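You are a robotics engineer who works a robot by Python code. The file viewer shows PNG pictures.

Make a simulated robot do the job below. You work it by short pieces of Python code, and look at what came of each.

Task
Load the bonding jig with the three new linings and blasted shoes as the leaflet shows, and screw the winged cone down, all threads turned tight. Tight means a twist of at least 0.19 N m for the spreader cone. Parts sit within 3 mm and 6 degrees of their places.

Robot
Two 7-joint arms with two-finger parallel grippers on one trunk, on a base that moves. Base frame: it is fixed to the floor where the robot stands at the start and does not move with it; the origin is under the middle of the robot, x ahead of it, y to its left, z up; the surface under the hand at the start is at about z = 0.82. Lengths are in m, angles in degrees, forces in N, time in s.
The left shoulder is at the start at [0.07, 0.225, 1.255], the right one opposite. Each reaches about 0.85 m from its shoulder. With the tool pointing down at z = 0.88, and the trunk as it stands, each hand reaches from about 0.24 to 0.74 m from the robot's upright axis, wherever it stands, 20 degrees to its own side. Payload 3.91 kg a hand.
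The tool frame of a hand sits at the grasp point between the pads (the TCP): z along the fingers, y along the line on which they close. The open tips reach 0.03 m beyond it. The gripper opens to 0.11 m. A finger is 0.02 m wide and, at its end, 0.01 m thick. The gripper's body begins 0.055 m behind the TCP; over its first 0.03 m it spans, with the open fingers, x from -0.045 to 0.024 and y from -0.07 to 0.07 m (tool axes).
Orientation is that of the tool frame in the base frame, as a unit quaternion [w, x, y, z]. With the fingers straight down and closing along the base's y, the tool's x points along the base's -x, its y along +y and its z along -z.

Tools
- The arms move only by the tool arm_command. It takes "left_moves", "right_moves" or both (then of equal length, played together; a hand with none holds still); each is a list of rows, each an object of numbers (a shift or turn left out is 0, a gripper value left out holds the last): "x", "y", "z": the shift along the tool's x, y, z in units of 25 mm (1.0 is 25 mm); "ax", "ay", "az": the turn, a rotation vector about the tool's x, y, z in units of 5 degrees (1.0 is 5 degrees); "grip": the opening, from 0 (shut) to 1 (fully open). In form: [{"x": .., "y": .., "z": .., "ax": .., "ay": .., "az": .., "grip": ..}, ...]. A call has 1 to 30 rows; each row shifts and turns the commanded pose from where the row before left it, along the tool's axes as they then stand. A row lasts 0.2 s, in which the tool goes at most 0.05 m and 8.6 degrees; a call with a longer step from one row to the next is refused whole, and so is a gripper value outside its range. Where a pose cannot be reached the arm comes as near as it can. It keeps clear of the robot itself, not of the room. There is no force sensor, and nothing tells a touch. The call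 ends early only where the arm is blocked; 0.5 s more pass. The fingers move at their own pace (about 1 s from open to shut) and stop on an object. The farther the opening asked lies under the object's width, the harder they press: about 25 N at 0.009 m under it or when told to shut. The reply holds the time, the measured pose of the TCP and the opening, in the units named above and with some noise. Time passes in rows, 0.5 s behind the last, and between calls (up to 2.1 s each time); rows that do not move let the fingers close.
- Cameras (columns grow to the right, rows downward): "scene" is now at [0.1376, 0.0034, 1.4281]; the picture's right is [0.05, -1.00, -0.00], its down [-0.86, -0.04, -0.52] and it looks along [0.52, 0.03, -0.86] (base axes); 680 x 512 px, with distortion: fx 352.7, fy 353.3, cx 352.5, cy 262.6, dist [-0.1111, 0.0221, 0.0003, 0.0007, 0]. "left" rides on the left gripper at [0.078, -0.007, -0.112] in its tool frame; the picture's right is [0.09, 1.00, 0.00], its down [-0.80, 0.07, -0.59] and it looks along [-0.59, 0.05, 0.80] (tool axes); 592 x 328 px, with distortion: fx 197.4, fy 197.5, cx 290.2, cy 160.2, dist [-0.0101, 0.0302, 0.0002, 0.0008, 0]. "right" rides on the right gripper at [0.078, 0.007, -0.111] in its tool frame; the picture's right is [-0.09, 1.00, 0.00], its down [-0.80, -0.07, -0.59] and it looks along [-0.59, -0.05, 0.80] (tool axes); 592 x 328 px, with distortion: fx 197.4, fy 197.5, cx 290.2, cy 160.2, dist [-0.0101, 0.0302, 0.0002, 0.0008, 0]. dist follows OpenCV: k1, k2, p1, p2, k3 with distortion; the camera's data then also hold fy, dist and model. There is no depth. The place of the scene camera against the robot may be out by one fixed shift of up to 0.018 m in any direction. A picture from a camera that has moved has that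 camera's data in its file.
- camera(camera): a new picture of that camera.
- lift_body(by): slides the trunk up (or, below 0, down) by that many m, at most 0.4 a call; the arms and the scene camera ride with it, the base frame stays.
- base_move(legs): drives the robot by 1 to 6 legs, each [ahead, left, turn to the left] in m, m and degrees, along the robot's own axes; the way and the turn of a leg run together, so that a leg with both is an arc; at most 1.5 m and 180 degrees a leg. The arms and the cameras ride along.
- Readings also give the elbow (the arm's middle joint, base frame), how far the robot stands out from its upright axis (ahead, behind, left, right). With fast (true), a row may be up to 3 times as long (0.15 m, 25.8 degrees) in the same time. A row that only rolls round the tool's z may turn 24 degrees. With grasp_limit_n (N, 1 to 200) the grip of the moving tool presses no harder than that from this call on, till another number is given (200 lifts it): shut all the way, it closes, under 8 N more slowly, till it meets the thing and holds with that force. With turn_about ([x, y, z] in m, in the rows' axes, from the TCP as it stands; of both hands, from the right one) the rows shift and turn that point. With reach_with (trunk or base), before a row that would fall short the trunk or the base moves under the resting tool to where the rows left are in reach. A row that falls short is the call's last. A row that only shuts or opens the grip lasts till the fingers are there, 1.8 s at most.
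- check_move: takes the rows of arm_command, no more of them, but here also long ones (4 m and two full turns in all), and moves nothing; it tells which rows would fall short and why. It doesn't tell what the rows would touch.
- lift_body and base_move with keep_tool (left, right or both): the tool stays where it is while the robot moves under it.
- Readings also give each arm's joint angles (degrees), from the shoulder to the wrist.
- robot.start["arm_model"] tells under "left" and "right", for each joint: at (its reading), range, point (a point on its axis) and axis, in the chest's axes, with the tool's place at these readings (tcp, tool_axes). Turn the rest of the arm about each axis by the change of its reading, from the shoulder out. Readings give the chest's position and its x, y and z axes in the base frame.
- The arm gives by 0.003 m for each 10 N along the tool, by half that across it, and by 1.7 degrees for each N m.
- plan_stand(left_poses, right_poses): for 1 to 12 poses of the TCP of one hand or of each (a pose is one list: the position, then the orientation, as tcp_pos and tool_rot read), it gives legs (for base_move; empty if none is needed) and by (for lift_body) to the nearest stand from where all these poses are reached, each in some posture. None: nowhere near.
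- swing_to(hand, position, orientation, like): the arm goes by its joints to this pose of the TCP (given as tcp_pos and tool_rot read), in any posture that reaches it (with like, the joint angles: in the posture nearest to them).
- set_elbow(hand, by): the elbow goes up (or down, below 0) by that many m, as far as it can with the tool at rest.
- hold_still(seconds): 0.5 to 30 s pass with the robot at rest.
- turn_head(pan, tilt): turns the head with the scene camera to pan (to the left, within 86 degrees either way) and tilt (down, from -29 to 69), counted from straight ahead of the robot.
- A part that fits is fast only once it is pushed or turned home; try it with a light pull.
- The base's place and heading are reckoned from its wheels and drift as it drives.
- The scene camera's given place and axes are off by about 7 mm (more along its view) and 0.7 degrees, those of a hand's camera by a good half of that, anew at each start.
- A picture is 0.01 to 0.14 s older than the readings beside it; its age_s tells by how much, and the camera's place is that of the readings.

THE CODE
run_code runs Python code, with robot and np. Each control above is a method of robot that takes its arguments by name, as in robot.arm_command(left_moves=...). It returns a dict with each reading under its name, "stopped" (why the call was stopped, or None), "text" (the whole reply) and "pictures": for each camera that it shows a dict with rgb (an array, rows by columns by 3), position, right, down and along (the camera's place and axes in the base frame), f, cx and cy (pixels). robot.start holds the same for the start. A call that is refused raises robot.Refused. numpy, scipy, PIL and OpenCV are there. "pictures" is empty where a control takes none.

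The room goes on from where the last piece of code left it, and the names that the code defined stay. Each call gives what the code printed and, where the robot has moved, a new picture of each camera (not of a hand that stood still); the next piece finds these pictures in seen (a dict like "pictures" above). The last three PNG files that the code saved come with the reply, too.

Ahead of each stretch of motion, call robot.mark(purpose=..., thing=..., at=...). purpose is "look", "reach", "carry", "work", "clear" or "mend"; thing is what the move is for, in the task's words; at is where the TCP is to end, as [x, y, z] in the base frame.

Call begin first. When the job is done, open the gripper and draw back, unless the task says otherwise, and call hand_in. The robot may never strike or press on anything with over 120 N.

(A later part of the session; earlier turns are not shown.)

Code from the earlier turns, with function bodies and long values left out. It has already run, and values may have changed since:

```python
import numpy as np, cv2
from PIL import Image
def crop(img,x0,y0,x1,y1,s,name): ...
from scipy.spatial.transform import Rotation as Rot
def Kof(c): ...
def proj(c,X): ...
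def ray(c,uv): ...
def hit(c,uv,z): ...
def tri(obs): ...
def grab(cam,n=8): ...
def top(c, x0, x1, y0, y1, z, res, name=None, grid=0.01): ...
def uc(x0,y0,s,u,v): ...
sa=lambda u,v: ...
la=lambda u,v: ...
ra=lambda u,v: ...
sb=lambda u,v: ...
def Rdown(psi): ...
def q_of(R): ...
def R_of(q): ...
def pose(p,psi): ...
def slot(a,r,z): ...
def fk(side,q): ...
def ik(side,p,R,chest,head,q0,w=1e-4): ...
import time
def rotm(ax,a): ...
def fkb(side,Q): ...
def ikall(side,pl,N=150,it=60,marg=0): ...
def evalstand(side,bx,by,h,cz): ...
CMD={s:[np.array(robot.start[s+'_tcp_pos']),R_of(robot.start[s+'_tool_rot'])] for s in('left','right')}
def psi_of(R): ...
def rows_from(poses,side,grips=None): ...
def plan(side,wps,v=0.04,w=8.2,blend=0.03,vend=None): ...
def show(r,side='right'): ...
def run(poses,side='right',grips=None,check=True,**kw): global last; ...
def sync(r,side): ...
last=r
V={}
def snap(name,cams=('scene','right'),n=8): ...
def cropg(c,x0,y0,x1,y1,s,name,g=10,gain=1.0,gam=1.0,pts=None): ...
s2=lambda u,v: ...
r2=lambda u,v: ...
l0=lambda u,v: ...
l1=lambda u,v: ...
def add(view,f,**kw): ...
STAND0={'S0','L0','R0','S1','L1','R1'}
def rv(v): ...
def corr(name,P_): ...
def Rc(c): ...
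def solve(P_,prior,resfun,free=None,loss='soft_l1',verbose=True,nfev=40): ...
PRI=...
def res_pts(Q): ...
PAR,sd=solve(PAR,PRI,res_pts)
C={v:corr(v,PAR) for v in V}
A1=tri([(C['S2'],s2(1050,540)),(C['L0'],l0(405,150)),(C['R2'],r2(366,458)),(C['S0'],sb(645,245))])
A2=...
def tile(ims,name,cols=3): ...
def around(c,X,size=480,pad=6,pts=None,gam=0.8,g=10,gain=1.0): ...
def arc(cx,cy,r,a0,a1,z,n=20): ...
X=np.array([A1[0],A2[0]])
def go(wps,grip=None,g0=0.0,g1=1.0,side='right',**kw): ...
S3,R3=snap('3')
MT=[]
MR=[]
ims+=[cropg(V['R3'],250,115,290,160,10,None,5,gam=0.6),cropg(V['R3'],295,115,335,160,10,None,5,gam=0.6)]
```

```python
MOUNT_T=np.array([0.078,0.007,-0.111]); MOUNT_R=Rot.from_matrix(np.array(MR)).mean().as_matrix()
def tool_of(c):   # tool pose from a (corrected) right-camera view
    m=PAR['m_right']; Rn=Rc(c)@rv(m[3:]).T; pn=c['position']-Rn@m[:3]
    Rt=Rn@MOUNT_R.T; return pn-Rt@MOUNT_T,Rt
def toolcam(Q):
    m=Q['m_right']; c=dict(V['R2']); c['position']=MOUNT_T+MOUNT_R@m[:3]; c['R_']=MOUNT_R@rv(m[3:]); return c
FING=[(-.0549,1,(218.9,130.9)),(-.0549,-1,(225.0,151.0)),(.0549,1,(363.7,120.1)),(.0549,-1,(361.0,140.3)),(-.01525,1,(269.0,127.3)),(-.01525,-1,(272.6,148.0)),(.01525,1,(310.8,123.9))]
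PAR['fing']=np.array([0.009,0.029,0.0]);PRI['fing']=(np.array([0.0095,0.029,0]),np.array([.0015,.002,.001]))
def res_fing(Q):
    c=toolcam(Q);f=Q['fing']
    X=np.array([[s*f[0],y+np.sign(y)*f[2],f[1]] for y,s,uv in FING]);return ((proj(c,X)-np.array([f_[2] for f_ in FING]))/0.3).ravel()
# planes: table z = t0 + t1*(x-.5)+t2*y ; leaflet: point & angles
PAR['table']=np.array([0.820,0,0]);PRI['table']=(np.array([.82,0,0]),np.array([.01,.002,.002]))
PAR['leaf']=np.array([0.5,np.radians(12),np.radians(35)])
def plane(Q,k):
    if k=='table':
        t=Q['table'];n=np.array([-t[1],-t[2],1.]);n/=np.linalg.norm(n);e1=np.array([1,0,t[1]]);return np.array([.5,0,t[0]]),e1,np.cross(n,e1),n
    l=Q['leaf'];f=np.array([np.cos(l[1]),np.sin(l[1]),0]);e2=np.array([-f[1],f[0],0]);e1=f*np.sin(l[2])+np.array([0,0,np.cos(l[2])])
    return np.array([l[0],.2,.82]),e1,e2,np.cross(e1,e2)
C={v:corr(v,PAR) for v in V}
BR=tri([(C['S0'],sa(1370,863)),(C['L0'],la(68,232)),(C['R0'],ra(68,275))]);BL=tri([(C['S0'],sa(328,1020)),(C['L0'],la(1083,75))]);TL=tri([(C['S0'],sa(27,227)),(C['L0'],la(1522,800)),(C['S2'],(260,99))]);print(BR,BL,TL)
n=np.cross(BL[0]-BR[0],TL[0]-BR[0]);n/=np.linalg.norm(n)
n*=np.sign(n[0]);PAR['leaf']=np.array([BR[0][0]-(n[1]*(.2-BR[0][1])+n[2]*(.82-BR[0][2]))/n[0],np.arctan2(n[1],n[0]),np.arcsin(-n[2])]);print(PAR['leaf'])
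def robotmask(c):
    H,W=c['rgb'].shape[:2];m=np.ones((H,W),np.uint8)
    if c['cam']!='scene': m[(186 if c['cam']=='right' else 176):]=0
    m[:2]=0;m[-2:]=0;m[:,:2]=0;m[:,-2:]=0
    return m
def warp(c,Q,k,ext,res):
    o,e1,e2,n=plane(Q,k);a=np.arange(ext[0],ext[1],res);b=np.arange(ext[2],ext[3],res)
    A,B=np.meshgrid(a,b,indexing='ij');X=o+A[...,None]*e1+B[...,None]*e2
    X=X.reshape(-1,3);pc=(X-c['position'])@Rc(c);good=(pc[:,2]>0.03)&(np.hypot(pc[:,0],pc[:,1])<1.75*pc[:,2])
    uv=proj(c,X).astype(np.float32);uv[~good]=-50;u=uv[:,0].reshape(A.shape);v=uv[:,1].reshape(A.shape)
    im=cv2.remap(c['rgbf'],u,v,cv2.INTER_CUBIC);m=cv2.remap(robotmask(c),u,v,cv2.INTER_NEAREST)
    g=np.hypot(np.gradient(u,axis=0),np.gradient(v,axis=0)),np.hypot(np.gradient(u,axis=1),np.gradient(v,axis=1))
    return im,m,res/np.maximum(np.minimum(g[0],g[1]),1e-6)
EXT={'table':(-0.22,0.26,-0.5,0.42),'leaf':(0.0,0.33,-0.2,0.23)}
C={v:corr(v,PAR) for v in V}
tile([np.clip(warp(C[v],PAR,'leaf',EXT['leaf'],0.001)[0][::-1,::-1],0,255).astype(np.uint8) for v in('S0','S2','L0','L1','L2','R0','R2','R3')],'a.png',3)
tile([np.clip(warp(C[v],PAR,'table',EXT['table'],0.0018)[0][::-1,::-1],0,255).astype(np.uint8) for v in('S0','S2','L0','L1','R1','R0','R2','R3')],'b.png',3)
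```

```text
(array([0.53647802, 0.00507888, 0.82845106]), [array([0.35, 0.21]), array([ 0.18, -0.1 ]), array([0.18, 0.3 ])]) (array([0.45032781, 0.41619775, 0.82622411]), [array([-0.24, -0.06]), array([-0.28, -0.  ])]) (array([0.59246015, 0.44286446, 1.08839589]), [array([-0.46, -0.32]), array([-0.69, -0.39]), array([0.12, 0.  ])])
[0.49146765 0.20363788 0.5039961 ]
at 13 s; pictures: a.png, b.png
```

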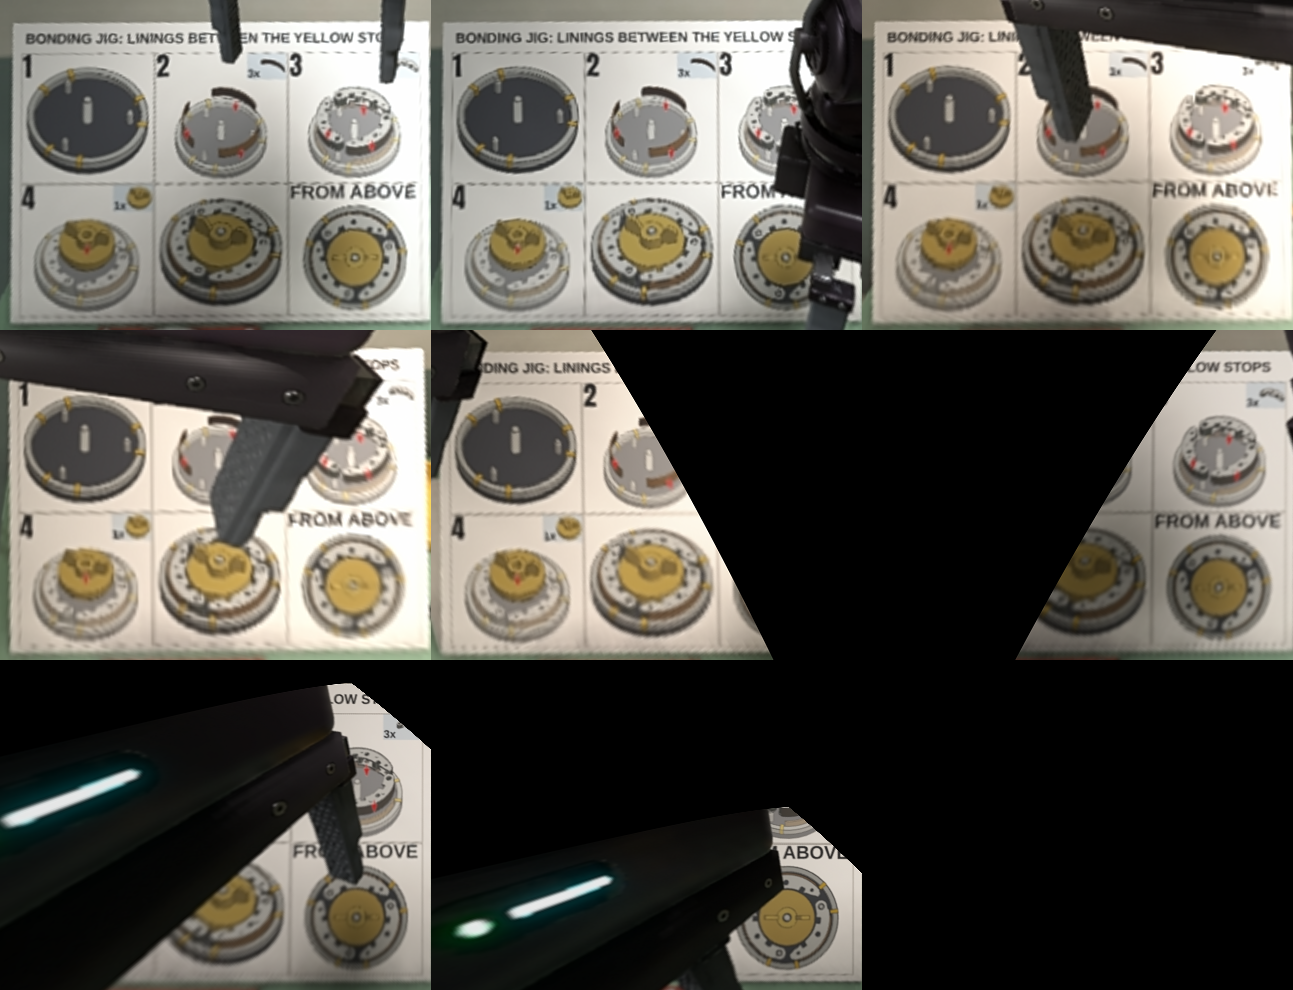

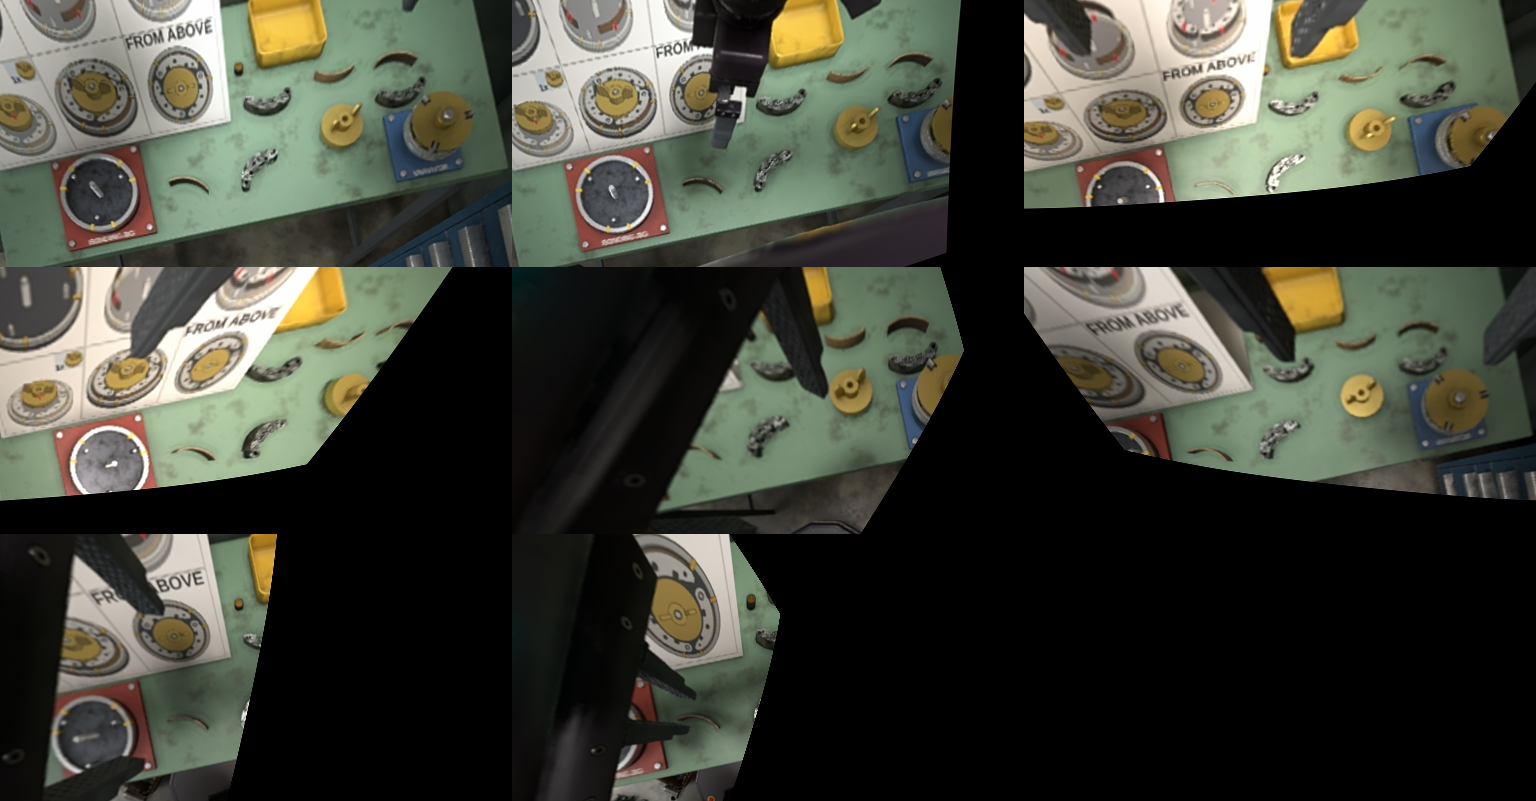

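```python
def fingermask(c):
    H,W=c['rgb'].shape[:2];m=np.ones((H,W),np.uint8)
    if c['cam']=='scene': return m
    if c['cam']=='right':
        tc=toolcam(PAR);w=c['w']/2
        for s in(-1,1):
            X=np.array([[x,s*(w+y),z] for x in(-.012,.012) for y,z in((-.002,.032),(.012,.032),(-.002,-.05),(.026,-.05),(.02,.005))])
            cv2.fillConvexPoly(m,cv2.convexHull(proj(tc,X).astype(np.int32)),0)
    else:
        for poly in ([(205,118),(226,120),(226,145),(200,190),(140,190)],[(348,128),(368,128),(425,205),(370,200),(345,152)]): cv2.fillConvexPoly(m,cv2.convexHull(np.array(poly,np.int32)),0)
    return m
_rm=robotmask
def robotmask(c): return _rm(c)*fingermask(c)
def feat(c,Q,k,res=0.001):
    im,m,fp=warp(c,Q,k,EXT[k],res);im=np.clip(im,1,255)
    if k=='table':
        g=np.log(im[...,1]+3)-.5*np.log(im[...,0]+3)-.5*np.log(im[...,2]+3)
        lum=im.mean(2); ok=(im[...,1]>im[...,0]*1.03)&(im[...,1]>im[...,2]*1.06)&(lum>45)
        m=cv2.erode(m*ok.astype(np.uint8),np.ones((7,7),np.uint8))
    else:
        g=np.log(im.mean(2)+40)
        o=np.zeros_like(m);a0=int((0.012-EXT[k][0])/res);a1=int((0.305-EXT[k][0])/res);b0=int((-0.195-EXT[k][2])/res);b1=int((0.215-EXT[k][2])/res);o[a0:a1,b0:b1]=1;m=m*o
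    g=g.astype(np.float32)*m;mf=m.astype(np.float32)
    sm=lambda s: cv2.GaussianBlur(g,(0,0),s)/np.maximum(cv2.GaussianBlur(mf,(0,0),s),1e-3)
    return ((sm(1.3 if k=='table' else 1.0)-sm(8))*m).astype(np.float32),m,fp
def match(n1,n2,k,F,Q,hw=14,sr=4,step=14,thr=None):
    f1,m1,p1=F[n1];f2,m2,p2=F[n2];o,e1,e2,n=plane(Q,k);out=[];thr=thr or (0.85 if k=='table' else 0.9)
    e=cv2.erode(m1,np.ones((2*hw+1,)*2,np.uint8))*cv2.erode(m2,np.ones((2*hw+5,)*2,np.uint8))
    for i in range(hw+sr,f1.shape[0]-hw-sr-1,step):
        for j in range(hw+sr,f1.shape[1]-hw-sr-1,step):
            if not e[i,j] or max(p1[i,j],p2[i,j])>0.0035: continue
            t=f1[i-hw:i+hw+1,j-hw:j+hw+1]
            if t.std()<(0.004 if k=='table' else 0.03): continue
            gy,gx=np.gradient(t);ev=np.linalg.eigvalsh([[np.mean(gx*gx),np.mean(gx*gy)],[np.mean(gx*gy),np.mean(gy*gy)]])
            if ev[0]<0.25*ev[1]: continue
            s=cv2.matchTemplate(f2[i-hw-sr:i+hw+sr+1,j-hw-sr:j+hw+sr+1],t,cv2.TM_CCOEFF_NORMED)
            a,b=np.unravel_index(np.argmax(s),s.shape)
            if s[a,b]<thr or a in(0,2*sr) or b in(0,2*sr): continue
            Hh=np.array([[s[a+1,b]+s[a-1,b]-2*s[a,b],(s[a+1,b+1]+s[a-1,b-1]-s[a+1,b-1]-s[a-1,b+1])/4],[0,s[a,b+1]+s[a,b-1]-2*s[a,b]]]);Hh[1,0]=Hh[0,1]
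            d=-np.linalg.solve(Hh,[(s[a+1,b]-s[a-1,b])/2,(s[a,b+1]-s[a,b-1])/2])
            if np.abs(d).max()>1: continue
            X1=o+(EXT[k][0]+i*.001)*e1+(EXT[k][2]+j*.001)*e2;X2=X1+(a-sr+d[0])*.001*e1+(b-sr+d[1])*.001*e2
            out.append(np.r_[X1,X2,np.hypot(p1[i,j],p2[i,j])])
    if len(out)<3: return None
    out=np.array(out);c1=corr(n1,Q);c2=corr(n2,Q)
    return dict(a=n1,b=n2,k=k,da=ray(c1,proj(c1,out[:,:3]))@Rc(c1),db=ray(c2,proj(c2,out[:,3:6]))@Rc(c2),s=out[:,6]*(0.3 if k=='table' else 0.15)+0.0001,d=out[:,3:6]-out[:,:3])
def res_match(Q,MM,C=None):
    C={};r=[]
    for m in MM:
        o,e1,e2,n=plane(Q,m['k']);X=[]
        for v,d in((m['a'],m['da']),(m['b'],m['db'])):
            if v not in C: C[v]=corr(v,Q)
            c=C[v];d=d@c['R_'].T;X.append(c['position']+d*(((o-c['position'])@n)/(d@n))[:,None])
        D=(X[0]-X[1]);r+=[D@e1/m['s'],D@e2/m['s']]
    return np.concatenate(r)
def allmatch(pairs,Q,sr=4):
    MM=[]
    for k in('table','leaf'):
        F={v:feat(corr(v,Q),Q,k) for v in set(sum(pairs,()))}
        for a,b in pairs:
            m=match(a,b,k,F,Q,sr=sr)
            if m: MM.append(m)
    return MM
r3=lambda u,v: uc(200,50,7,u,v)
add('R3',r3,bfr=(523,987),bnr=(1245,698))
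names=['S0','S2','S3','L0','L1','L2','R0','R1','R2','R3']
pairs=[('S0',v) for v in names[1:]]+[('S2',v) for v in names[2:]]+[('R2','R3'),('R0','R2'),('R0','R3'),('R1','R0'),('L0','L1'),('L1','R2')]
t0=time.time()
for it in range(2):
    MM=allmatch(pairs,PAR,sr=5 if it==0 else 3)
    PAR,sd=solve(PAR,PRI,lambda Q:np.r_[res_pts(Q),res_fing(Q),res_match(Q,MM)],loss='cauchy',nfev=10)
    print(time.time()-t0)
for k in PAR: print(k,np.round(PAR[k]*1000,1),np.round(sd[k]*1000,1))
for m in MM:
    rr=res_match(PAR,[m]).reshape(2,-1)*m['s']*1000;print(m['a'],m['b'],m['k'],len(m['s']),np.round(np.median(rr,1),2),np.round(rr.std(1),2))
print(np.round(res_fing(PAR)*.3,2))
```

```text
cost 441.7 n 3642 nfev 10
10.462033748626709
cost 446.2 n 3670 nfev 5
18.56222438812256
m_scene [-3.2 16.6 10.9 -0.8  6.1  7.5] [0.3 0.9 1.3 0.6 0.3 0.2]
m_left [ 3.5  2.6 -6.7  9.7 -3.9  8.8] [0.2 1.  1.3 0.8 0.2 0.1]
m_right [-1.9 -1.7  0.8  0.2  3.2  5. ] [0.1 0.9 1.2 0.6 0.5 0.3]
odo [-3.1  1.2 -9.4] [0.1 0.2 0.2]
X_bfl [454.3 315.5 832.9] [0.4 0.4 1.6]
X_bfr [483.  177.7 832.8] [0.3 0.3 1.6]
X_bnr [345.8 149.7 832.8] [0.3 0.3 1.6]
X_bnl [316.8 287.  832.8] [0.4 0.5 1.6]
X_st52 [439.7 279.2 849. ] [0.3 0.4 1.6]
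X_st85 [406.5 293.5 848.9] [0.3 0.3 1.6]
X_st168 [339.3 243.5 848.9] [0.5 0.4 1.6]
X_st203 [343.9 207.7 848.9] [0.4 0.4 1.6]
X_st292 [420.8 174.5 848.9] [0.3 0.3 1.6]
X_st326 [449.6 196.5 848.9] [0.3 0.3 1.6]
X_p60 [422.8 272.7 855.7] [0.3 0.3 1.6]
X_p180 [353.6 233.1 855.7] [0.3 0.4 1.6]
X_p300 [423.  192.4 855.7] [0.3 0.3 1.6]
X_stud [400.2 232.5 875.9] [0.3 0.4 1.7]
fing [ 9.4 31.   1.7] [0.1 1.5 0.1]
table [820.5   1.4   3.7] [1.6 1.8 0.9]
leaf [491.  205.7 524.5] [0.9 0.4 0.9]
S0 S2 table 13 [-0.04  0.16] [0.68 1.33]
S0 S3 table 10 [ 0.28 -0.37] [0.67 1.28]
S0 L0 table 8 [ 0.35 -0.25] [0.49 0.89]
S0 L1 table 3 [ 0.46 -1.05] [0.53 1.5 ]
S0 R0 table 7 [-0.64 -1.01] [1.37 0.93]
S0 R1 table 6 [-0.68  0.63] [0.86 0.65]
S0 R2 table 4 [-0.05  1.48] [0.17 0.7 ]
S2 S3 table 27 [ 0.36 -0.  ] [0.68 0.56]
S2 L0 table 12 [-0.18  0.64] [0.73 0.76]
S2 L1 table 9 [-0.13  0.71] [0.35 0.57]
S2 L2 table 3 [ 0.93 -0.1 ] [0.34 1.2 ]
S2 R0 table 15 [0.73 0.18] [1.14 0.68]
S2 R1 table 12 [0.79 1.41] [0.79 0.74]
S2 R2 table 13 [-0.35 -0.09] [0.42 0.35]
S2 R3 table 3 [-0.41 -0.39] [0.43 0.37]
R2 R3 table 9 [-0.13 -0.33] [0.45 0.47]
R1 R0 table 15 [-0.04 -1.33] [0.49 0.32]
L0 L1 table 8 [-0.44  0.88] [1.   0.62]
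L1 R2 table 5 [ 0.38 -1.26] [0.32 0.63]
S0 S2 leaf 180 [-0.1   0.05] [0.13 0.22]
S0 S3 leaf 158 [-0.03  0.07] [0.14 0.24]
S0 L0 leaf 170 [-0.09  0.03] [0.18 0.18]
S0 L1 leaf 111 [-0.25  0.11] [0.29 0.2 ]
S0 L2 leaf 98 [ 0.25 -0.07] [0.22 0.18]
S0 R0 leaf 75 [-0.05 -0.01] [0.15 0.26]
S0 R2 leaf 29 [-0.06  0.03] [0.24 0.23]
S0 R3 leaf 10 [-0.31  0.05] [0.16 0.07]
S2 S3 leaf 176 [0.08 0.07] [0.09 0.15]
S2 L0 leaf 130 [0.06 0.06] [0.23 0.19]
S2 L1 leaf 82 [0.02 0.08] [0.27 0.18]
S2 L2 leaf 104 [ 0.33 -0.04] [0.24 0.22]
S2 R0 leaf 42 [ 0.07 -0.07] [0.2  0.34]
S2 R2 leaf 10 [0.1  0.16] [0.08 0.33]
S2 R3 leaf 3 [-0.16 -0.08] [0.05 0.06]
R2 R3 leaf 9 [-0.17  0.08] [0.11 0.06]
R0 R2 leaf 27 [-0.03 -0.18] [0.22 0.22]
R0 R3 leaf 10 [-0.37 -0.25] [0.17 0.09]
L0 L1 leaf 121 [-0.14  0.04] [0.27 0.18]
L1 R2 leaf 22 [ 0.49 -0.15] [0.26 0.24]
[ 0.95  0.84  1.45  0.24  0.07 -0.63 -0.19  0.18  0.06  0.22 -0.14 -0.46  1.33 -0.05]
at 13 s; pictures: none, as the robot has not moved
```

```python
def addview(v,s=0.0003,a=0.0008):
    PAR['v_'+v]=np.zeros(6);PRI['v_'+v]=(0,np.r_[s,s,s,a,a,a])
for v in names: addview(v)
PAR['fing']=np.array([0.009,0.028,0.0008]);PRI['table']=(np.array([.82,0,0]),np.array([.01,.0005,.0005]))
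PAR,sd=solve(PAR,PRI,lambda Q:np.r_[res_pts(Q),res_fing(Q),res_match(Q,MM)/1.5],loss='soft_l1',nfev=12)
for k in PAR: print(k,np.round(PAR[k]*1000,1),np.round(sd[k]*1000,1))
print(np.round(res_fing(PAR)*.3,2))
C={v:corr(v,PAR) for v in V}
for v in('R2','R3'): 
    p,R=tool_of(C[v]);print(v,np.round(p*1000,1),psi_of(R),np.round(R[:,2],4),V[v]['tcp'],V[v]['cmd'][0])
o,e1,e2,n=plane(PAR,'leaf')
im=warp(C['R3'],PAR,'leaf',(0.015,0.145,-0.19,-0.06),0.00014)[0][::-1,::-1];Image.fromarray(np.clip(im*1.3,0,255).astype(np.uint8)).save('a.png')
```

```text
cost 149.9 n 3730 nfev 8
m_scene [-2.  13.6 13.6 -5.9  4.1  4.2] [0.9 1.2 1.5 1.5 1.3 1.4]
m_left [ 2.3  1.  -4.8  9.5 -3.3  8. ] [0.9 1.2 1.5 1.6 1.2 1.3]
m_right [-1.1 -0.4  2.2  3.7  1.9  2. ] [0.3 0.9 1.3 1.3 1.5 1.3]
odo [-2.2  1.7 -7.1] [0.6 0.6 0.7]
X_bfl [454.  315.5 832.3] [0.6 0.7 1.7]
X_bfr [483.  178.2 832.3] [0.4 0.6 1.7]
X_bnr [346.2 149.7 832.3] [0.4 0.6 1.7]
X_bnl [317.  286.6 832.3] [0.6 0.8 1.7]
X_st52 [439.6 279.3 848.3] [0.5 0.7 1.7]
X_st85 [406.5 293.5 848.2] [0.5 0.7 1.7]
X_st168 [339.7 243.3 848.2] [0.6 0.7 1.7]
X_st203 [344.5 207.7 848.2] [0.6 0.7 1.7]
X_st292 [421.1 175.  848.2] [0.4 0.6 1.7]
X_st326 [449.7 196.9 848.2] [0.5 0.6 1.7]
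X_p60 [422.9 272.8 855.1] [0.5 0.7 1.7]
X_p180 [353.9 233.  855.2] [0.5 0.7 1.7]
X_p300 [423.2 192.8 855.1] [0.4 0.6 1.7]
X_stud [400.4 232.6 875.3] [0.5 0.6 1.8]
fing [ 9.2 29.1  1. ] [0.1 1.5 0.2]
table [820.6  -0.    0.1] [1.7 0.5 0.5]
leaf [491.6 208.2 523.6] [1.2 1.8 1.7]
v_S0 [-0.1 -0.4  0.2 -0.4 -0.6 -0.6] [0.3 0.3 0.2 0.6 0.6 0.6]
v_S2 [-0.1  0.3 -0.   0.   0.4  0.1] [0.3 0.3 0.2 0.5 0.6 0.5]
v_S3 [ 0.   0.2 -0.2  0.1  0.3  0.5] [0.3 0.3 0.2 0.5 0.6 0.6]
v_L0 [-0.   0.2 -0.   0.2 -0.   0.4] [0.3 0.3 0.3 0.6 0.6 0.6]
v_L1 [ 0.  -0.3 -0.1 -0.2  0.3 -0.9] [0.3 0.3 0.2 0.6 0.6 0.6]
v_L2 [-0.1  0.2  0.1  0.  -0.   0.3] [0.3 0.3 0.3 0.6 0.7 0.7]
v_R0 [ 0.   0.3 -0.1  0.3  0.3 -0.1] [0.3 0.3 0.3 0.8 0.7 0.7]
v_R1 [ 0.1  0.3  0.   0.4 -0.1  0.1] [0.3 0.3 0.3 0.8 0.8 0.8]
v_R2 [ 0.1 -0.1  0.3  0.  -0.1 -0.1] [0.2 0.2 0.2 0.7 0.7 0.7]
v_R3 [ 0.1 -0.5 -0.2 -0.3 -0.  -0.1] [0.2 0.2 0.3 0.8 0.8 0.7]
[-0.02  0.67  0.48  0.11 -0.06 -0.5  -0.33  0.35 -0.03  0.1  -0.26 -0.53  0.22  0.03]
R2 [ 466.7   67.2 1030.1] -96.84908473002227 [-0.0018 -0.0015 -1.    ] [0.4669 0.0677 1.0302] [0.4669 0.0677 1.0302]
R3 [429.2  75.4 915.3] -101.56621987960847 [-0.0013 -0.0007 -1.    ] [0.4294 0.0751 0.9161] [0.43   0.0764 0.915 ]
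at 13 s; pictures: a.png
```

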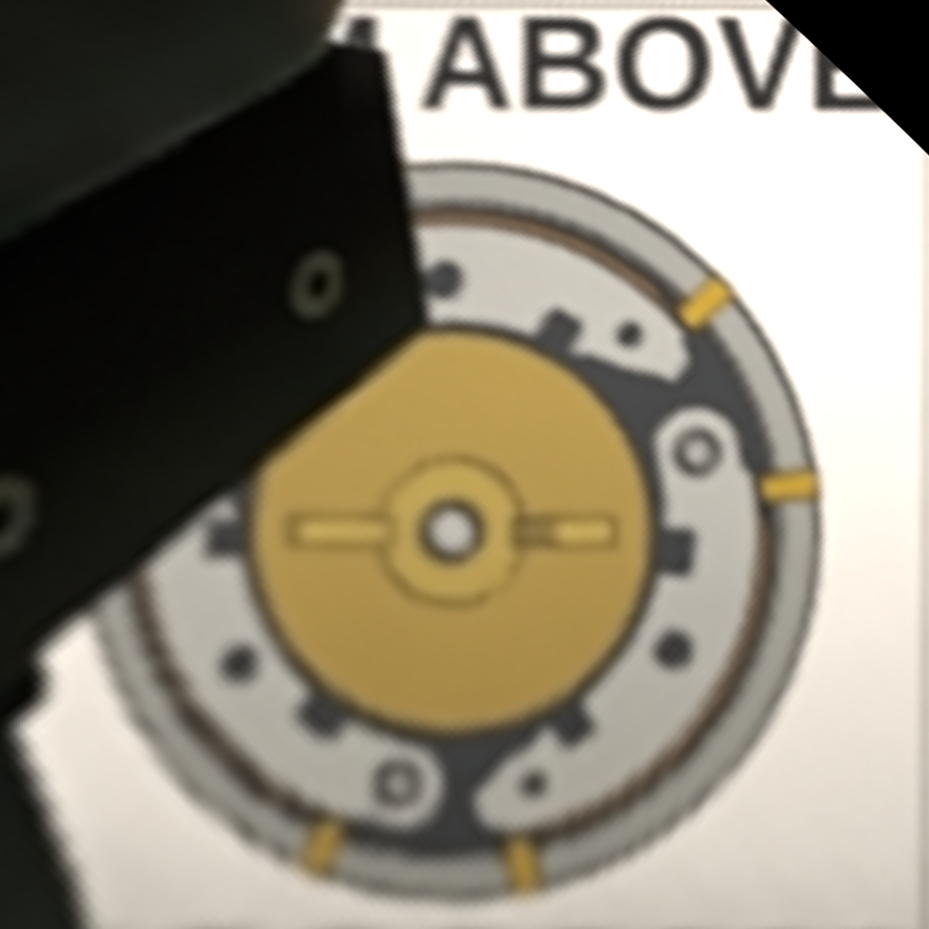

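```python
def sample(c,X,ch=None):
    uv=proj(c,X).astype(np.float32)
    n=len(uv);m=int(np.ceil(n/1000))*1000;uv=np.r_[uv,np.zeros((m-n,2),np.float32)].reshape(-1,1000,2)
    return cv2.remap(c['rgbf'],uv[...,0],uv[...,1],cv2.INTER_CUBIC).reshape(m,3)[:n]
JC=np.mean([PAR['X_'+k] for k in('p60','p180','p300','stud')],0)[:2];print(JC)
def sweep(vs,mask,ctr,half,zs,res=0.0007,s1=1.2,s2=8):
    g=np.arange(-half,half,res);A,B=np.meshgrid(g,g,indexing='ij');mk=mask(A,B).astype(np.float32);out=[]
    for z in zs:
        X=np.c_[A.ravel()+ctr[0],B.ravel()+ctr[1],np.full(A.size,z)];fs=[]
        for v in vs:
            im=np.log(sample(C[v],X).mean(1).clip(1)+5).reshape(A.shape).astype(np.float32)*mk
            sm=lambda s:cv2.GaussianBlur(im,(0,0),s)/np.maximum(cv2.GaussianBlur(mk,(0,0),s),1e-3)
            f=(sm(s1)-sm(s2))[mk>0];fs.append((f-f.mean())/f.std())
        out.append((fs[0]*fs[1]).mean())
    i=int(np.argmax(out));return zs[i],out[i]
def fm(A,B):
    r=np.hypot(A,B);m=(r<0.042)&(r>0.012)&~((B>-0.005)&(np.abs(A+0.1*B)<0.016))&~((A>0)&(np.abs(B-0.55*A)<0.012))
    return m
for vs in(('R2','S2'),('R2','L1'),('R2','L0'),('R2','S3'),('L1','S2')): print(vs,sweep(vs,fm,JC,0.05,np.arange(0.825,0.85,0.00025)))
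zf=0.838;zr=0.847
pts=[arc(*JC,0.058,0,360,zr,60),arc(*JC,0.066,0,360,zr,60),arc(*JC,0.058,0,360,zf,60),np.r_[arc(*JC,0.005,0,360,zf,10),arc(*JC,0.004,0,360,0.8753,10)]]
tile([around(C[v],pts[1],size=760,pts=pts) for v in('R2','S0','L0','R0')],'a.png',2)
```

```text
[0.40009469 0.23278119]
('R2', 'S2') (np.float64(0.8389999999999984), np.float32(0.40933055))
('R2', 'L1') (np.float64(0.8387499999999984), np.float32(0.2873149))
('R2', 'L0') (np.float64(0.8414999999999981), np.float32(0.025597055))
('R2', 'S3') (np.float64(0.8389999999999984), np.float32(0.39315757))
('L1', 'S2') (np.float64(0.8397499999999983), np.float32(0.44905555))
at 13 s; pictures: a.png
```

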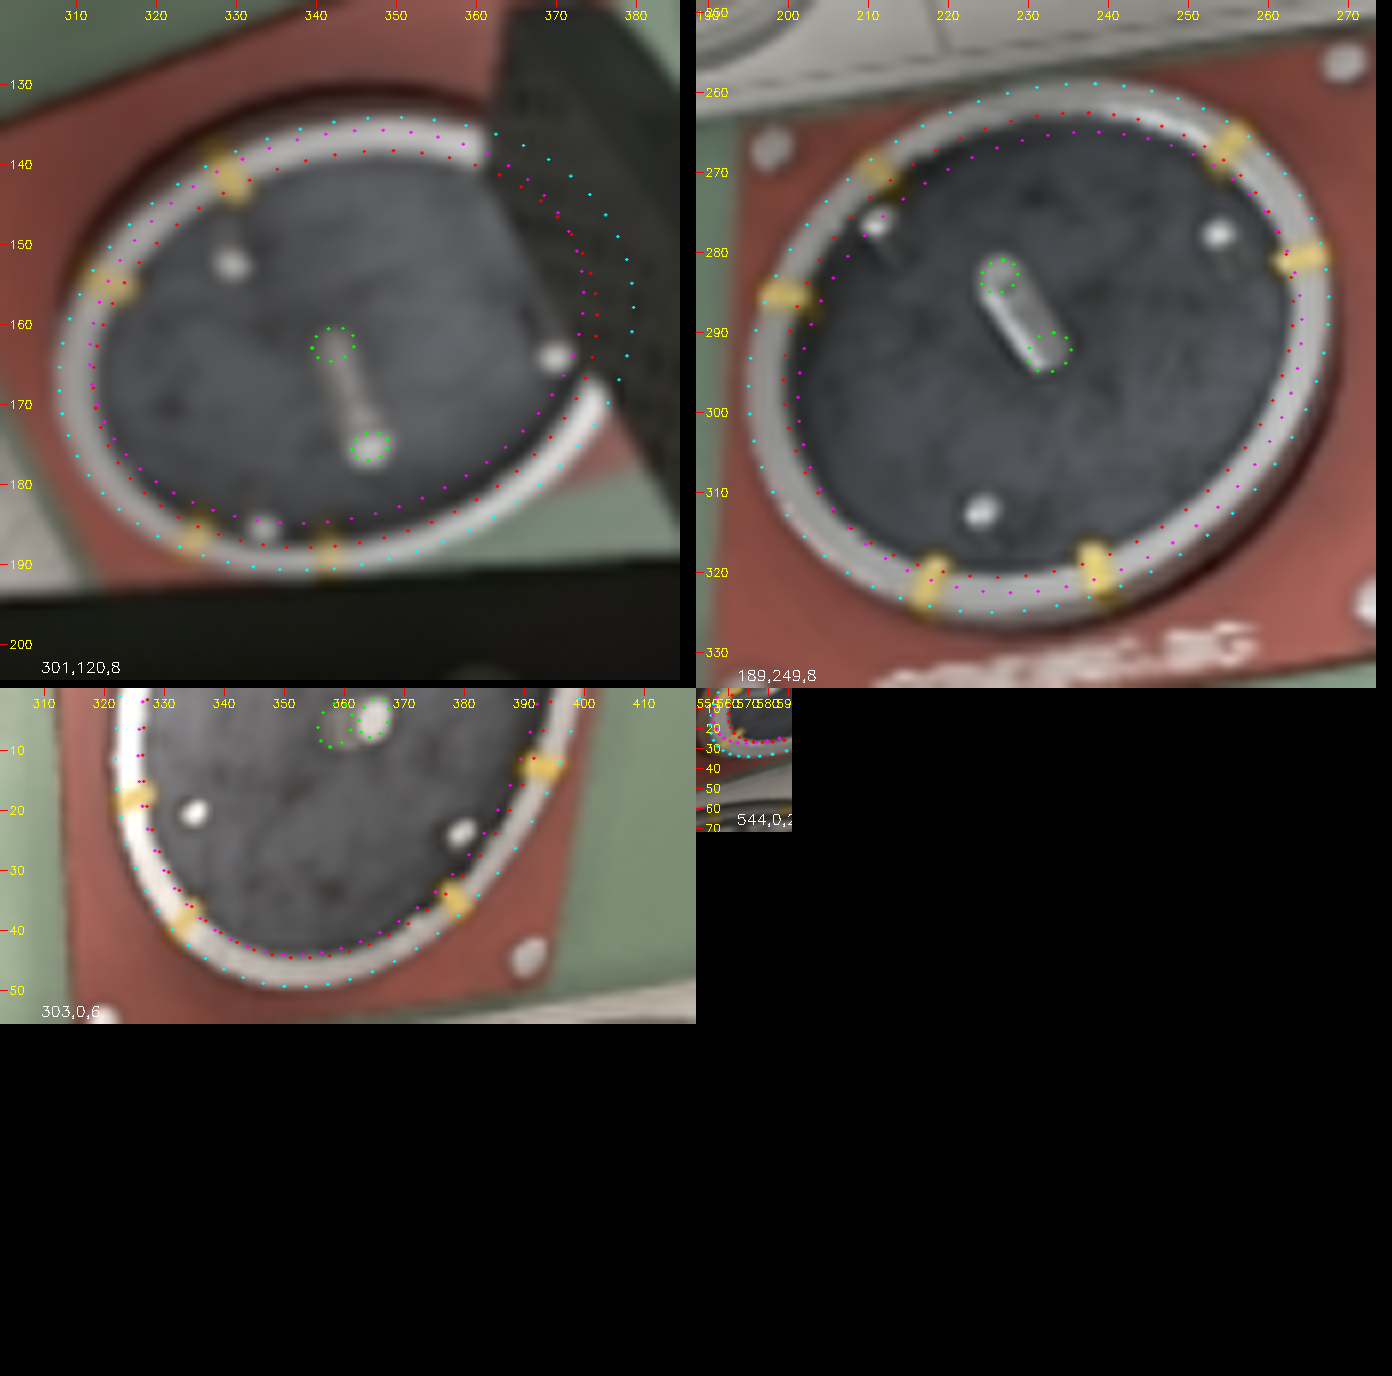

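```python
SS=6
def render(c,faces,box,nl,sig=0.75):
    x0,y0,x1,y1=box;lab=np.zeros(((y1-y0)*SS,(x1-x0)*SS),np.uint8)
    if faces:
        uv=proj(c,np.concatenate([f[1] for f in faces]));uv=np.round((((uv-[x0,y0])+.5)*SS-.5)*16).clip(-1e6,1e6).astype(np.int32);i=0
        for l,X in faces: cv2.fillPoly(lab,[uv[i:i+len(X)]],int(l),cv2.LINE_8,4);i+=len(X)
    out=[]
    for l in range(nl):
        m=cv2.resize((lab==l).astype(np.float32),(x1-x0,y1-y0),interpolation=cv2.INTER_AREA);out.append(cv2.GaussianBlur(m,(0,0),sig))
    return np.array(out)
def photo_res(c,faces,box,nl,wt,sig=0.75,ret=False,order=None):
    A=render(c,faces,box,nl,sig);x0,y0,x1,y1=box;I=c['rgbf'][y0:y1,x0:x1][wt]
    v,u=np.nonzero(wt);u=(u-u.mean())/(np.ptp(u)+1);v=(v-v.mean())/(np.ptp(v)+1);cols=[]
    for l in range(nl):
        a=A[l][wt];o=2 if order is None else order[l]
        cols+=[a]+([a*u,a*v] if o>0 else [])+([a*u*u,a*u*v,a*v*v] if o>1 else [])
    M=np.array(cols).T;co=np.linalg.solve(M.T@M+1e-3*np.eye(M.shape[1]),M.T@I)
    if ret:
        o=c['rgbf'][y0:y1,x0:x1].copy();o[wt]=M@co;return o
    return (M@co-I).ravel()
def sides(c,out,z0,z1,lab):   # out: CCW outline (n,2); visible side quads, far to near
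    fs=[];nx=np.roll(out,-1,0);d=nx-out;n=np.c_[d[:,1],-d[:,0]];mid=(out+nx)/2
    vis=np.einsum('ij,ij->i',n,c['position'][:2]-mid)>0;dist=np.linalg.norm(mid-c['position'][:2],axis=1)
    for i in np.argsort(-dist):
        if vis[i]: fs.append((lab[i] if hasattr(lab,'__len__') else lab,np.array([[*out[i],z0],[*nx[i],z0],[*nx[i],z1],[*out[i],z1]])))
    return fs
def lin_outline(mx,my,phi,span,rm,th,n=14):
    cx=mx-rm*np.cos(np.radians(phi));cy=my-rm*np.sin(np.radians(phi))
    return np.r_[arc(cx,cy,rm+th/2,phi-span/2,phi+span/2,0,n),arc(cx,cy,rm-th/2,phi+span/2,phi-span/2,0,n)][:,:2]
def lin_faces(c,x,zb):   # x: mx,my (mm), phi, span, rm, th, height
    o=lin_outline(x[0]/1e3,x[1]/1e3,x[2],x[3],x[4]/1e3,x[5]/1e3);zt=zb+x[6]/1e3
    return sides(c,o,zb,zt,2)+[(1,np.c_[o,np.full(len(o),zt)])]
def boxof(c,faces,pad=6):
    uv=proj(c,np.concatenate([f[1] for f in faces]));H,W=c['rgb'].shape[:2]
    return (int(max(0,uv[:,0].min()-pad)),int(max(0,uv[:,1].min()-pad)),int(min(W,uv[:,0].max()+pad+1)),int(min(H,uv[:,1].max()+pad+1)))
def fitmodel(cs,facefun,x0,free,step,nl,band=4,iters=8,sig=None,extra=None,order=None,name=None,prior=None):
    x=np.array(x0,float);sig=sig or [0.9 if c['cam']=='right' else 0.7 for c in cs]
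    for it in range(iters):
        if it in(0,3):
            bw=[]
            for c in cs:
                f=facefun(c,x);b=boxof(c,f,band+2);A=render(c,f,b,nl,0.3)
                wt=cv2.dilate((A[0]<0.9).astype(np.uint8),cv2.getStructuringElement(cv2.MORPH_ELLIPSE,(2*band+1,)*2))
                if extra is None: wt=wt*robotmask(c)[b[1]:b[3],b[0]:b[2]]
                else: wt=wt*extra(c)[b[1]:b[3],b[0]:b[2]]
                bw.append((b,wt>0))
        def f(x):
            r=np.concatenate([photo_res(c,facefun(c,x),b,nl,w,s,order=order) for c,(b,w),s in zip(cs,bw,sig)])
            return r
        r0=f(x);Jm=[]
        for i in free:
            e=np.zeros(len(x));e[i]=step[i];Jm.append((f(x+e)-f(x-e))/(2*step[i]))
        Jm=np.array(Jm).T;s_=1.5*np.median(np.abs(r0))+1;w=1/(1+(r0/(3*s_))**2)
        H=(Jm*w[:,None]).T@Jm;d=-np.linalg.solve(H+1e-3*np.diag(np.diag(H)),(Jm*w[:,None]).T@r0)
        cost=lambda r:np.log1p((r/(3*s_))**2).sum();best=(cost(r0),x)
        for al in(2,1,.5):
            x2=x.copy();x2[free]+=al*d;c2=cost(f(x2))
            if c2<best[0]: best=(c2,x2)
        x=best[1]
    print('fit',np.round(x,2),'rms %.1f'%f(x).std(),'sd',np.round(np.sqrt(np.diag(np.linalg.inv(H)))*s_*4,2))
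    if name:
        ims=[]
        for c,(b,w),s in zip(cs,bw,sig):
            o=np.concatenate([c['rgbf'][b[1]:b[3],b[0]:b[2]],photo_res(c,facefun(c,x),b,nl,w,s,True,order)],1);k=max(1,int(min(700/o.shape[1],500/o.shape[0])))
            ims.append(cv2.resize((255*(o.clip(0,255)/255)**.75).astype(np.uint8),None,fx=k,fy=k,interpolation=cv2.INTER_CUBIC))
        tile(ims,name,2)
    return x
ZT=PAR['table'][0]
xA=fitmodel([C[v] for v in('R3','S2','S0','R0','L1','R2')],lambda c,x:lin_faces(c,x,ZT),[429.8,77.5,-12,75,56,3,16],list(range(7)),[.3,.3,.5,.6,1,.3,.5],3,name='a.png',order=[2,2,1])
```

```text
fit [429.34  78.06 -11.24  77.57  55.47   2.48  18.41] rms 5.3 sd [0.04 0.07 0.08 0.25 0.18 0.07 0.13]
at 13 s; pictures: a.png
```

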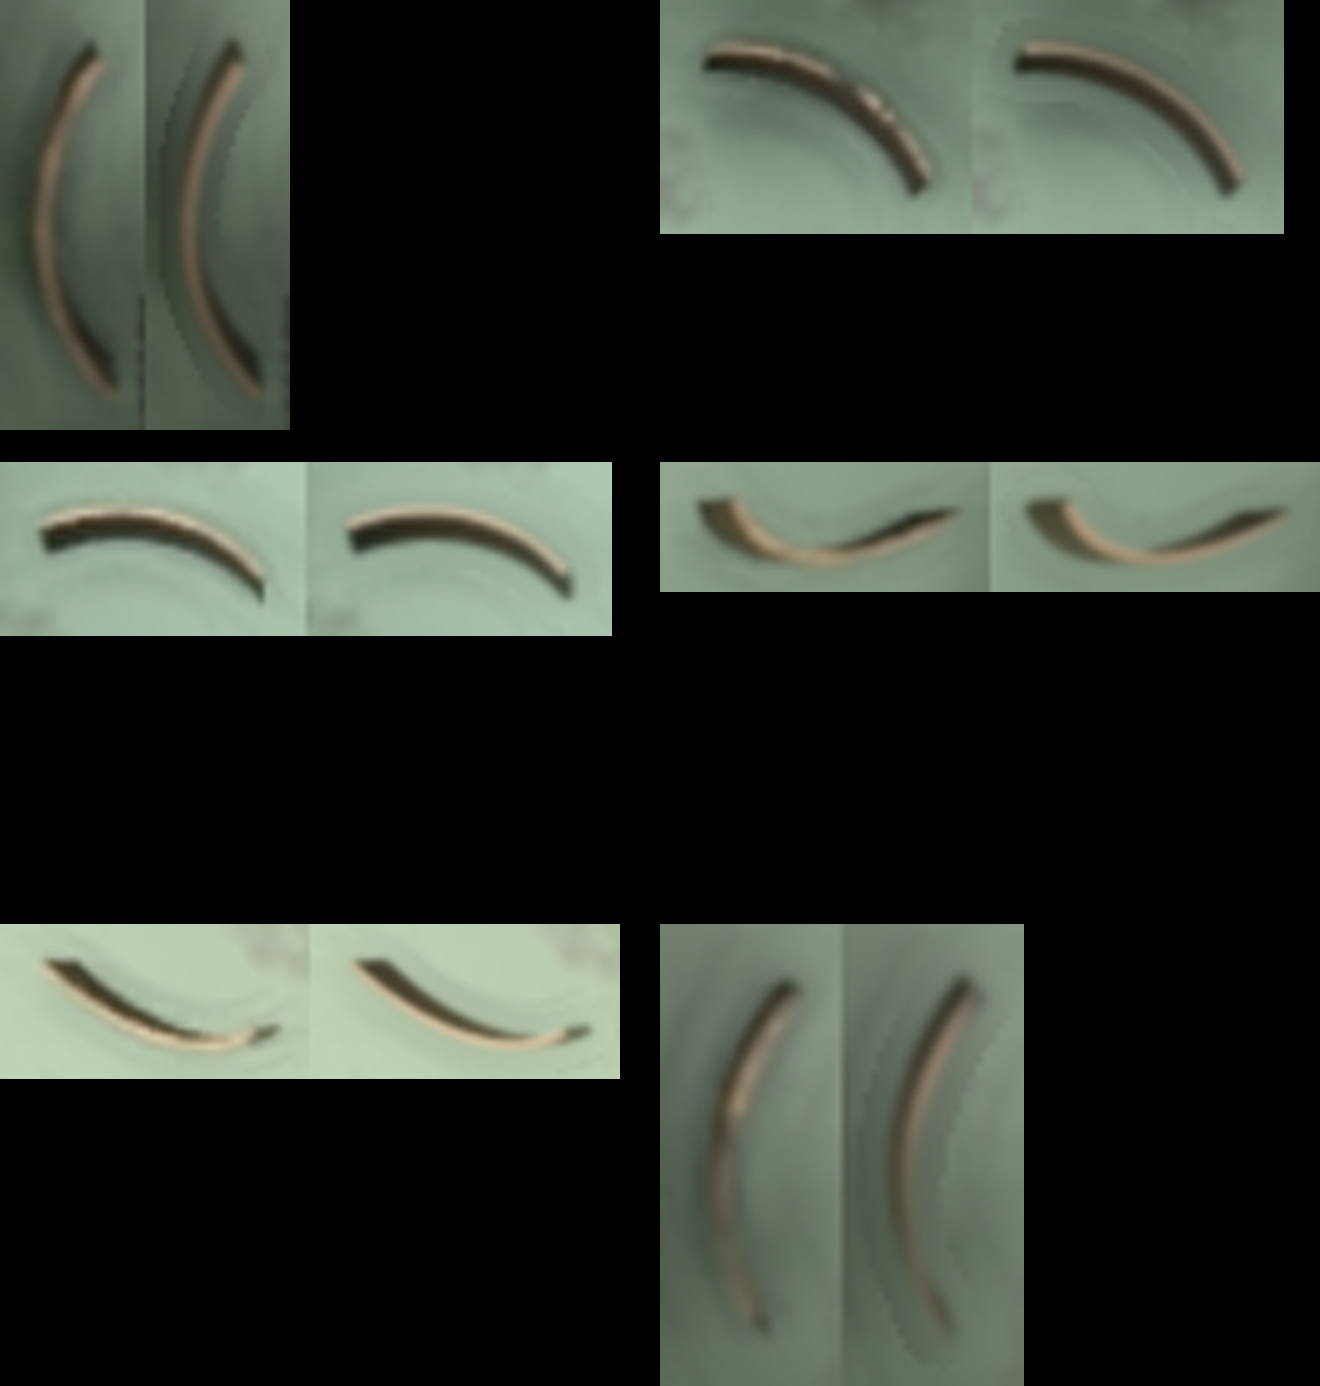

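```python
TIP=PAR['fing'][1]
def actual(v):
    p,R=tool_of(corr(v,PAR)); return p,R
def resync(v):
    """take the camera-derived pose as the commanded one (rows are relative)"""
    p,R=actual(v); d=p-CMD['right'][0]
    print('actual',np.round(p*1000,1),'psi %.2f'%psi_of(R),'tilt',np.round(np.degrees(R[:2,2]),2),'vs cmd',np.round(d*1000,1),'dpsi %.2f'%((psi_of(R)-psi_of(CMD['right'][1])+180)%360-180))
    return p,R
OFF=[np.zeros(3),0.0]
def setoff(v):
    p,R=resync(v); OFF[0]=p-CMD['right'][0]; OFF[1]=(psi_of(R)-psi_of(CMD['right'][1])+180)%360-180
def T(p,psi): return (np.array(p,float)-OFF[0],psi-OFF[1])
setoff('R3')
r=go([T([xA[0]/1e3,xA[1]/1e3,ZT+0.0115+TIP],xA[2]-90)],grip=0.016,v=0.022)
S4,R4=snap('4');resync('R4')
c=corr('R4',PAR)
xx=fitmodel([c],lambda c,x:lin_faces(c,x,ZT),xA,[0,1,2],[.3,.3,.5,.6,1,.3,.5],3,name='b.png',order=[2,2,1])
cropg(R4,220,70,370,200,7,'a.png',gam=0.7)
```

```text
actual [429.2  75.4 915.3] psi -101.57 tilt [-0.07 -0.04] vs cmd [-0.8 -1.   0.3] dpsi 0.43
t 14.0 stopped None p [429.3  76.7 861.8] psi -101.4 zaxis [0.0003 0.0028] w 16.5 err [-0.8 -2.4  0.9] q [97.6, 31.2, -127.0, 122.1, -57.8, -11.4, 116.5] chest [0.0787, 0.0815, 1.2549]
actual [428.5  74.9 863.2] psi -101.42 tilt [0.11 0.26] vs cmd [-1.6 -4.2  2.3] dpsi 0.25
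fit [428.83  76.91 -11.04  77.57  55.47   2.48  18.41] rms 3.9 sd [0.2  0.16 0.41]
at 14 s; pictures: scene, right, b.png, a.png
```

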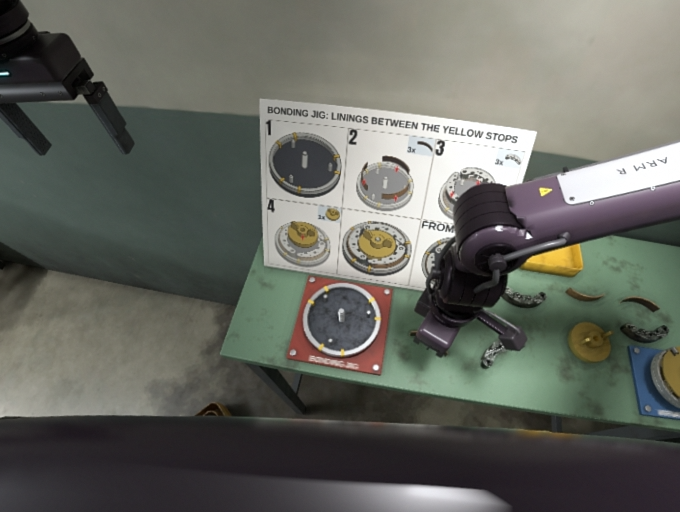

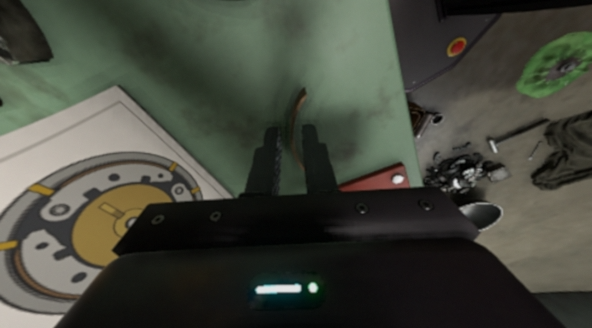

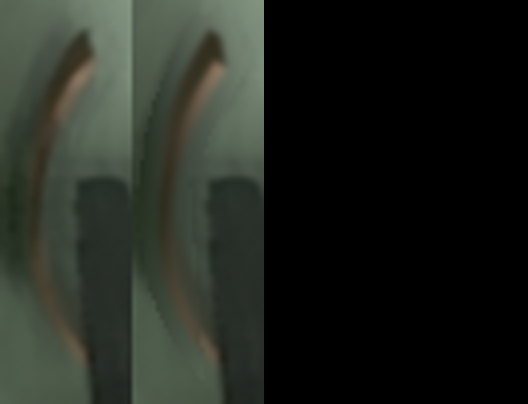

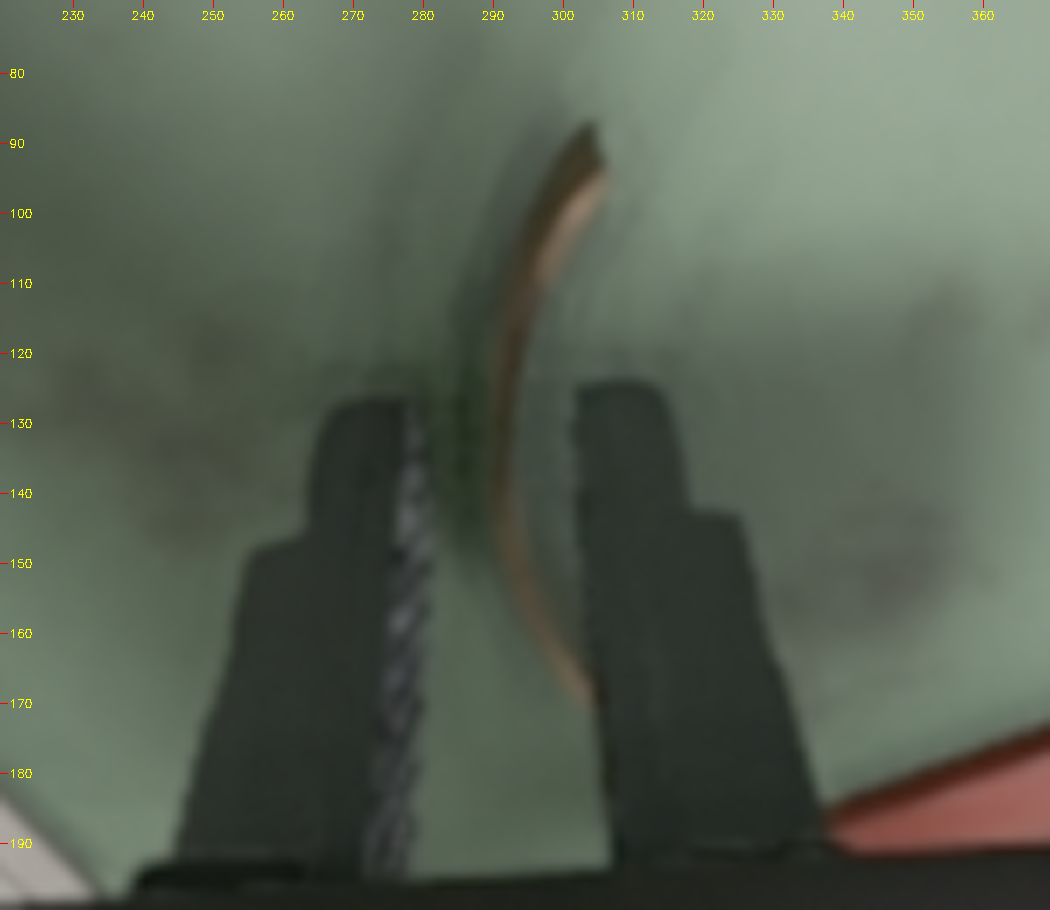

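```python
print(R4['spread'],R4['position'],S4['spread'])
for i in range(3):
    rr=robot.camera(camera='right');c=rr['pictures']['right'];print(c['position'],c['along'],c['age_s'],rr['text'])
S5,R5=snap('5');resync('R5')
print(np.abs(R5['rgbf']-R4['rgbf']).mean(), cv2.phaseCorrelate(R4['rgbf'][:110,:200].mean(2),R5['rgbf'][:110,:200].mean(2)))
```

```text
[0. 0. 0.] [ 0.406  -0.0007  0.9738] [0. 0. 0.]
[ 0.406  -0.0007  0.9738] [ 0.1692  0.5727 -0.8021] 0.048 taken
[ 0.406  -0.0007  0.9738] [ 0.1692  0.5727 -0.8021] 0.048 taken
[ 0.406  -0.0007  0.9738] [ 0.1692  0.5727 -0.8021] 0.048 taken
actual [428.5  74.9 863.2] psi -101.42 tilt [0.11 0.26] vs cmd [-1.6 -4.2  2.3] dpsi 0.25
1.8337537 ((-0.0056070899614582, 0.009478375579234921), 1.0026788803736368)
at 14 s; pictures: none, as the robot has not moved
```

```python
del V['R5'],V['S5']
names+=['R4','S4']
for v in names: 
    if 'v_'+v not in PAR: PAR['v_'+v]=np.zeros(6)
    PRI['v_'+v]=(0,np.r_[[.0008]*3,[.0012]*3])
TCPV=['R0','R1','R2','R3','R4']
PAR['toff']=np.zeros(3);PRI['toff']=(0,np.full(3,.0004))
def tool_ofQ(c,Q):
    m=Q['m_right']; Rn=Rc(c)@rv(m[3:]).T; pn=c['position']-Rn@m[:3]
    Rt=Rn@MOUNT_R.T; return pn-Rt@MOUNT_T,Rt
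def res_tcp(Q,vs=None):
    r=[]
    for v in (vs or TCPV):
        if v in STAND0: continue
        p,R=tool_ofQ(corr(v,Q),Q);r+=[(p+R@Q['toff']-V[v]['tcp'])/0.0007,cv2.Rodrigues(R@V[v]['rot'].T)[0].ravel()/0.002]
    return np.concatenate(r)
cropg(R4,0,0,450,210,3,'a.png',20,gam=0.7)
add('R4',lambda u,v:(u,v),bnr=(398.0,179.3))
pairs+=[('R4','R3'),('R4','R2'),('R4','R0'),('S0','R4'),('S0','S4'),('S2','S4'),('S2','R4')]
MM=allmatch(pairs,PAR,sr=4)
print([(m['a'],m['b'],m['k'],len(m['s'])) for m in MM if 'R4' in(m['a'],m['b'])])
cropg(R4,380,160,420,195,12,'b.png',5,gam=0.7,pts=proj(corr('R4',PAR),PAR['X_bnr']))
```

```text
[('R4', 'R3', 'table', 5), ('R4', 'R2', 'table', 4)]
at 14 s; pictures: a.png, b.png
```

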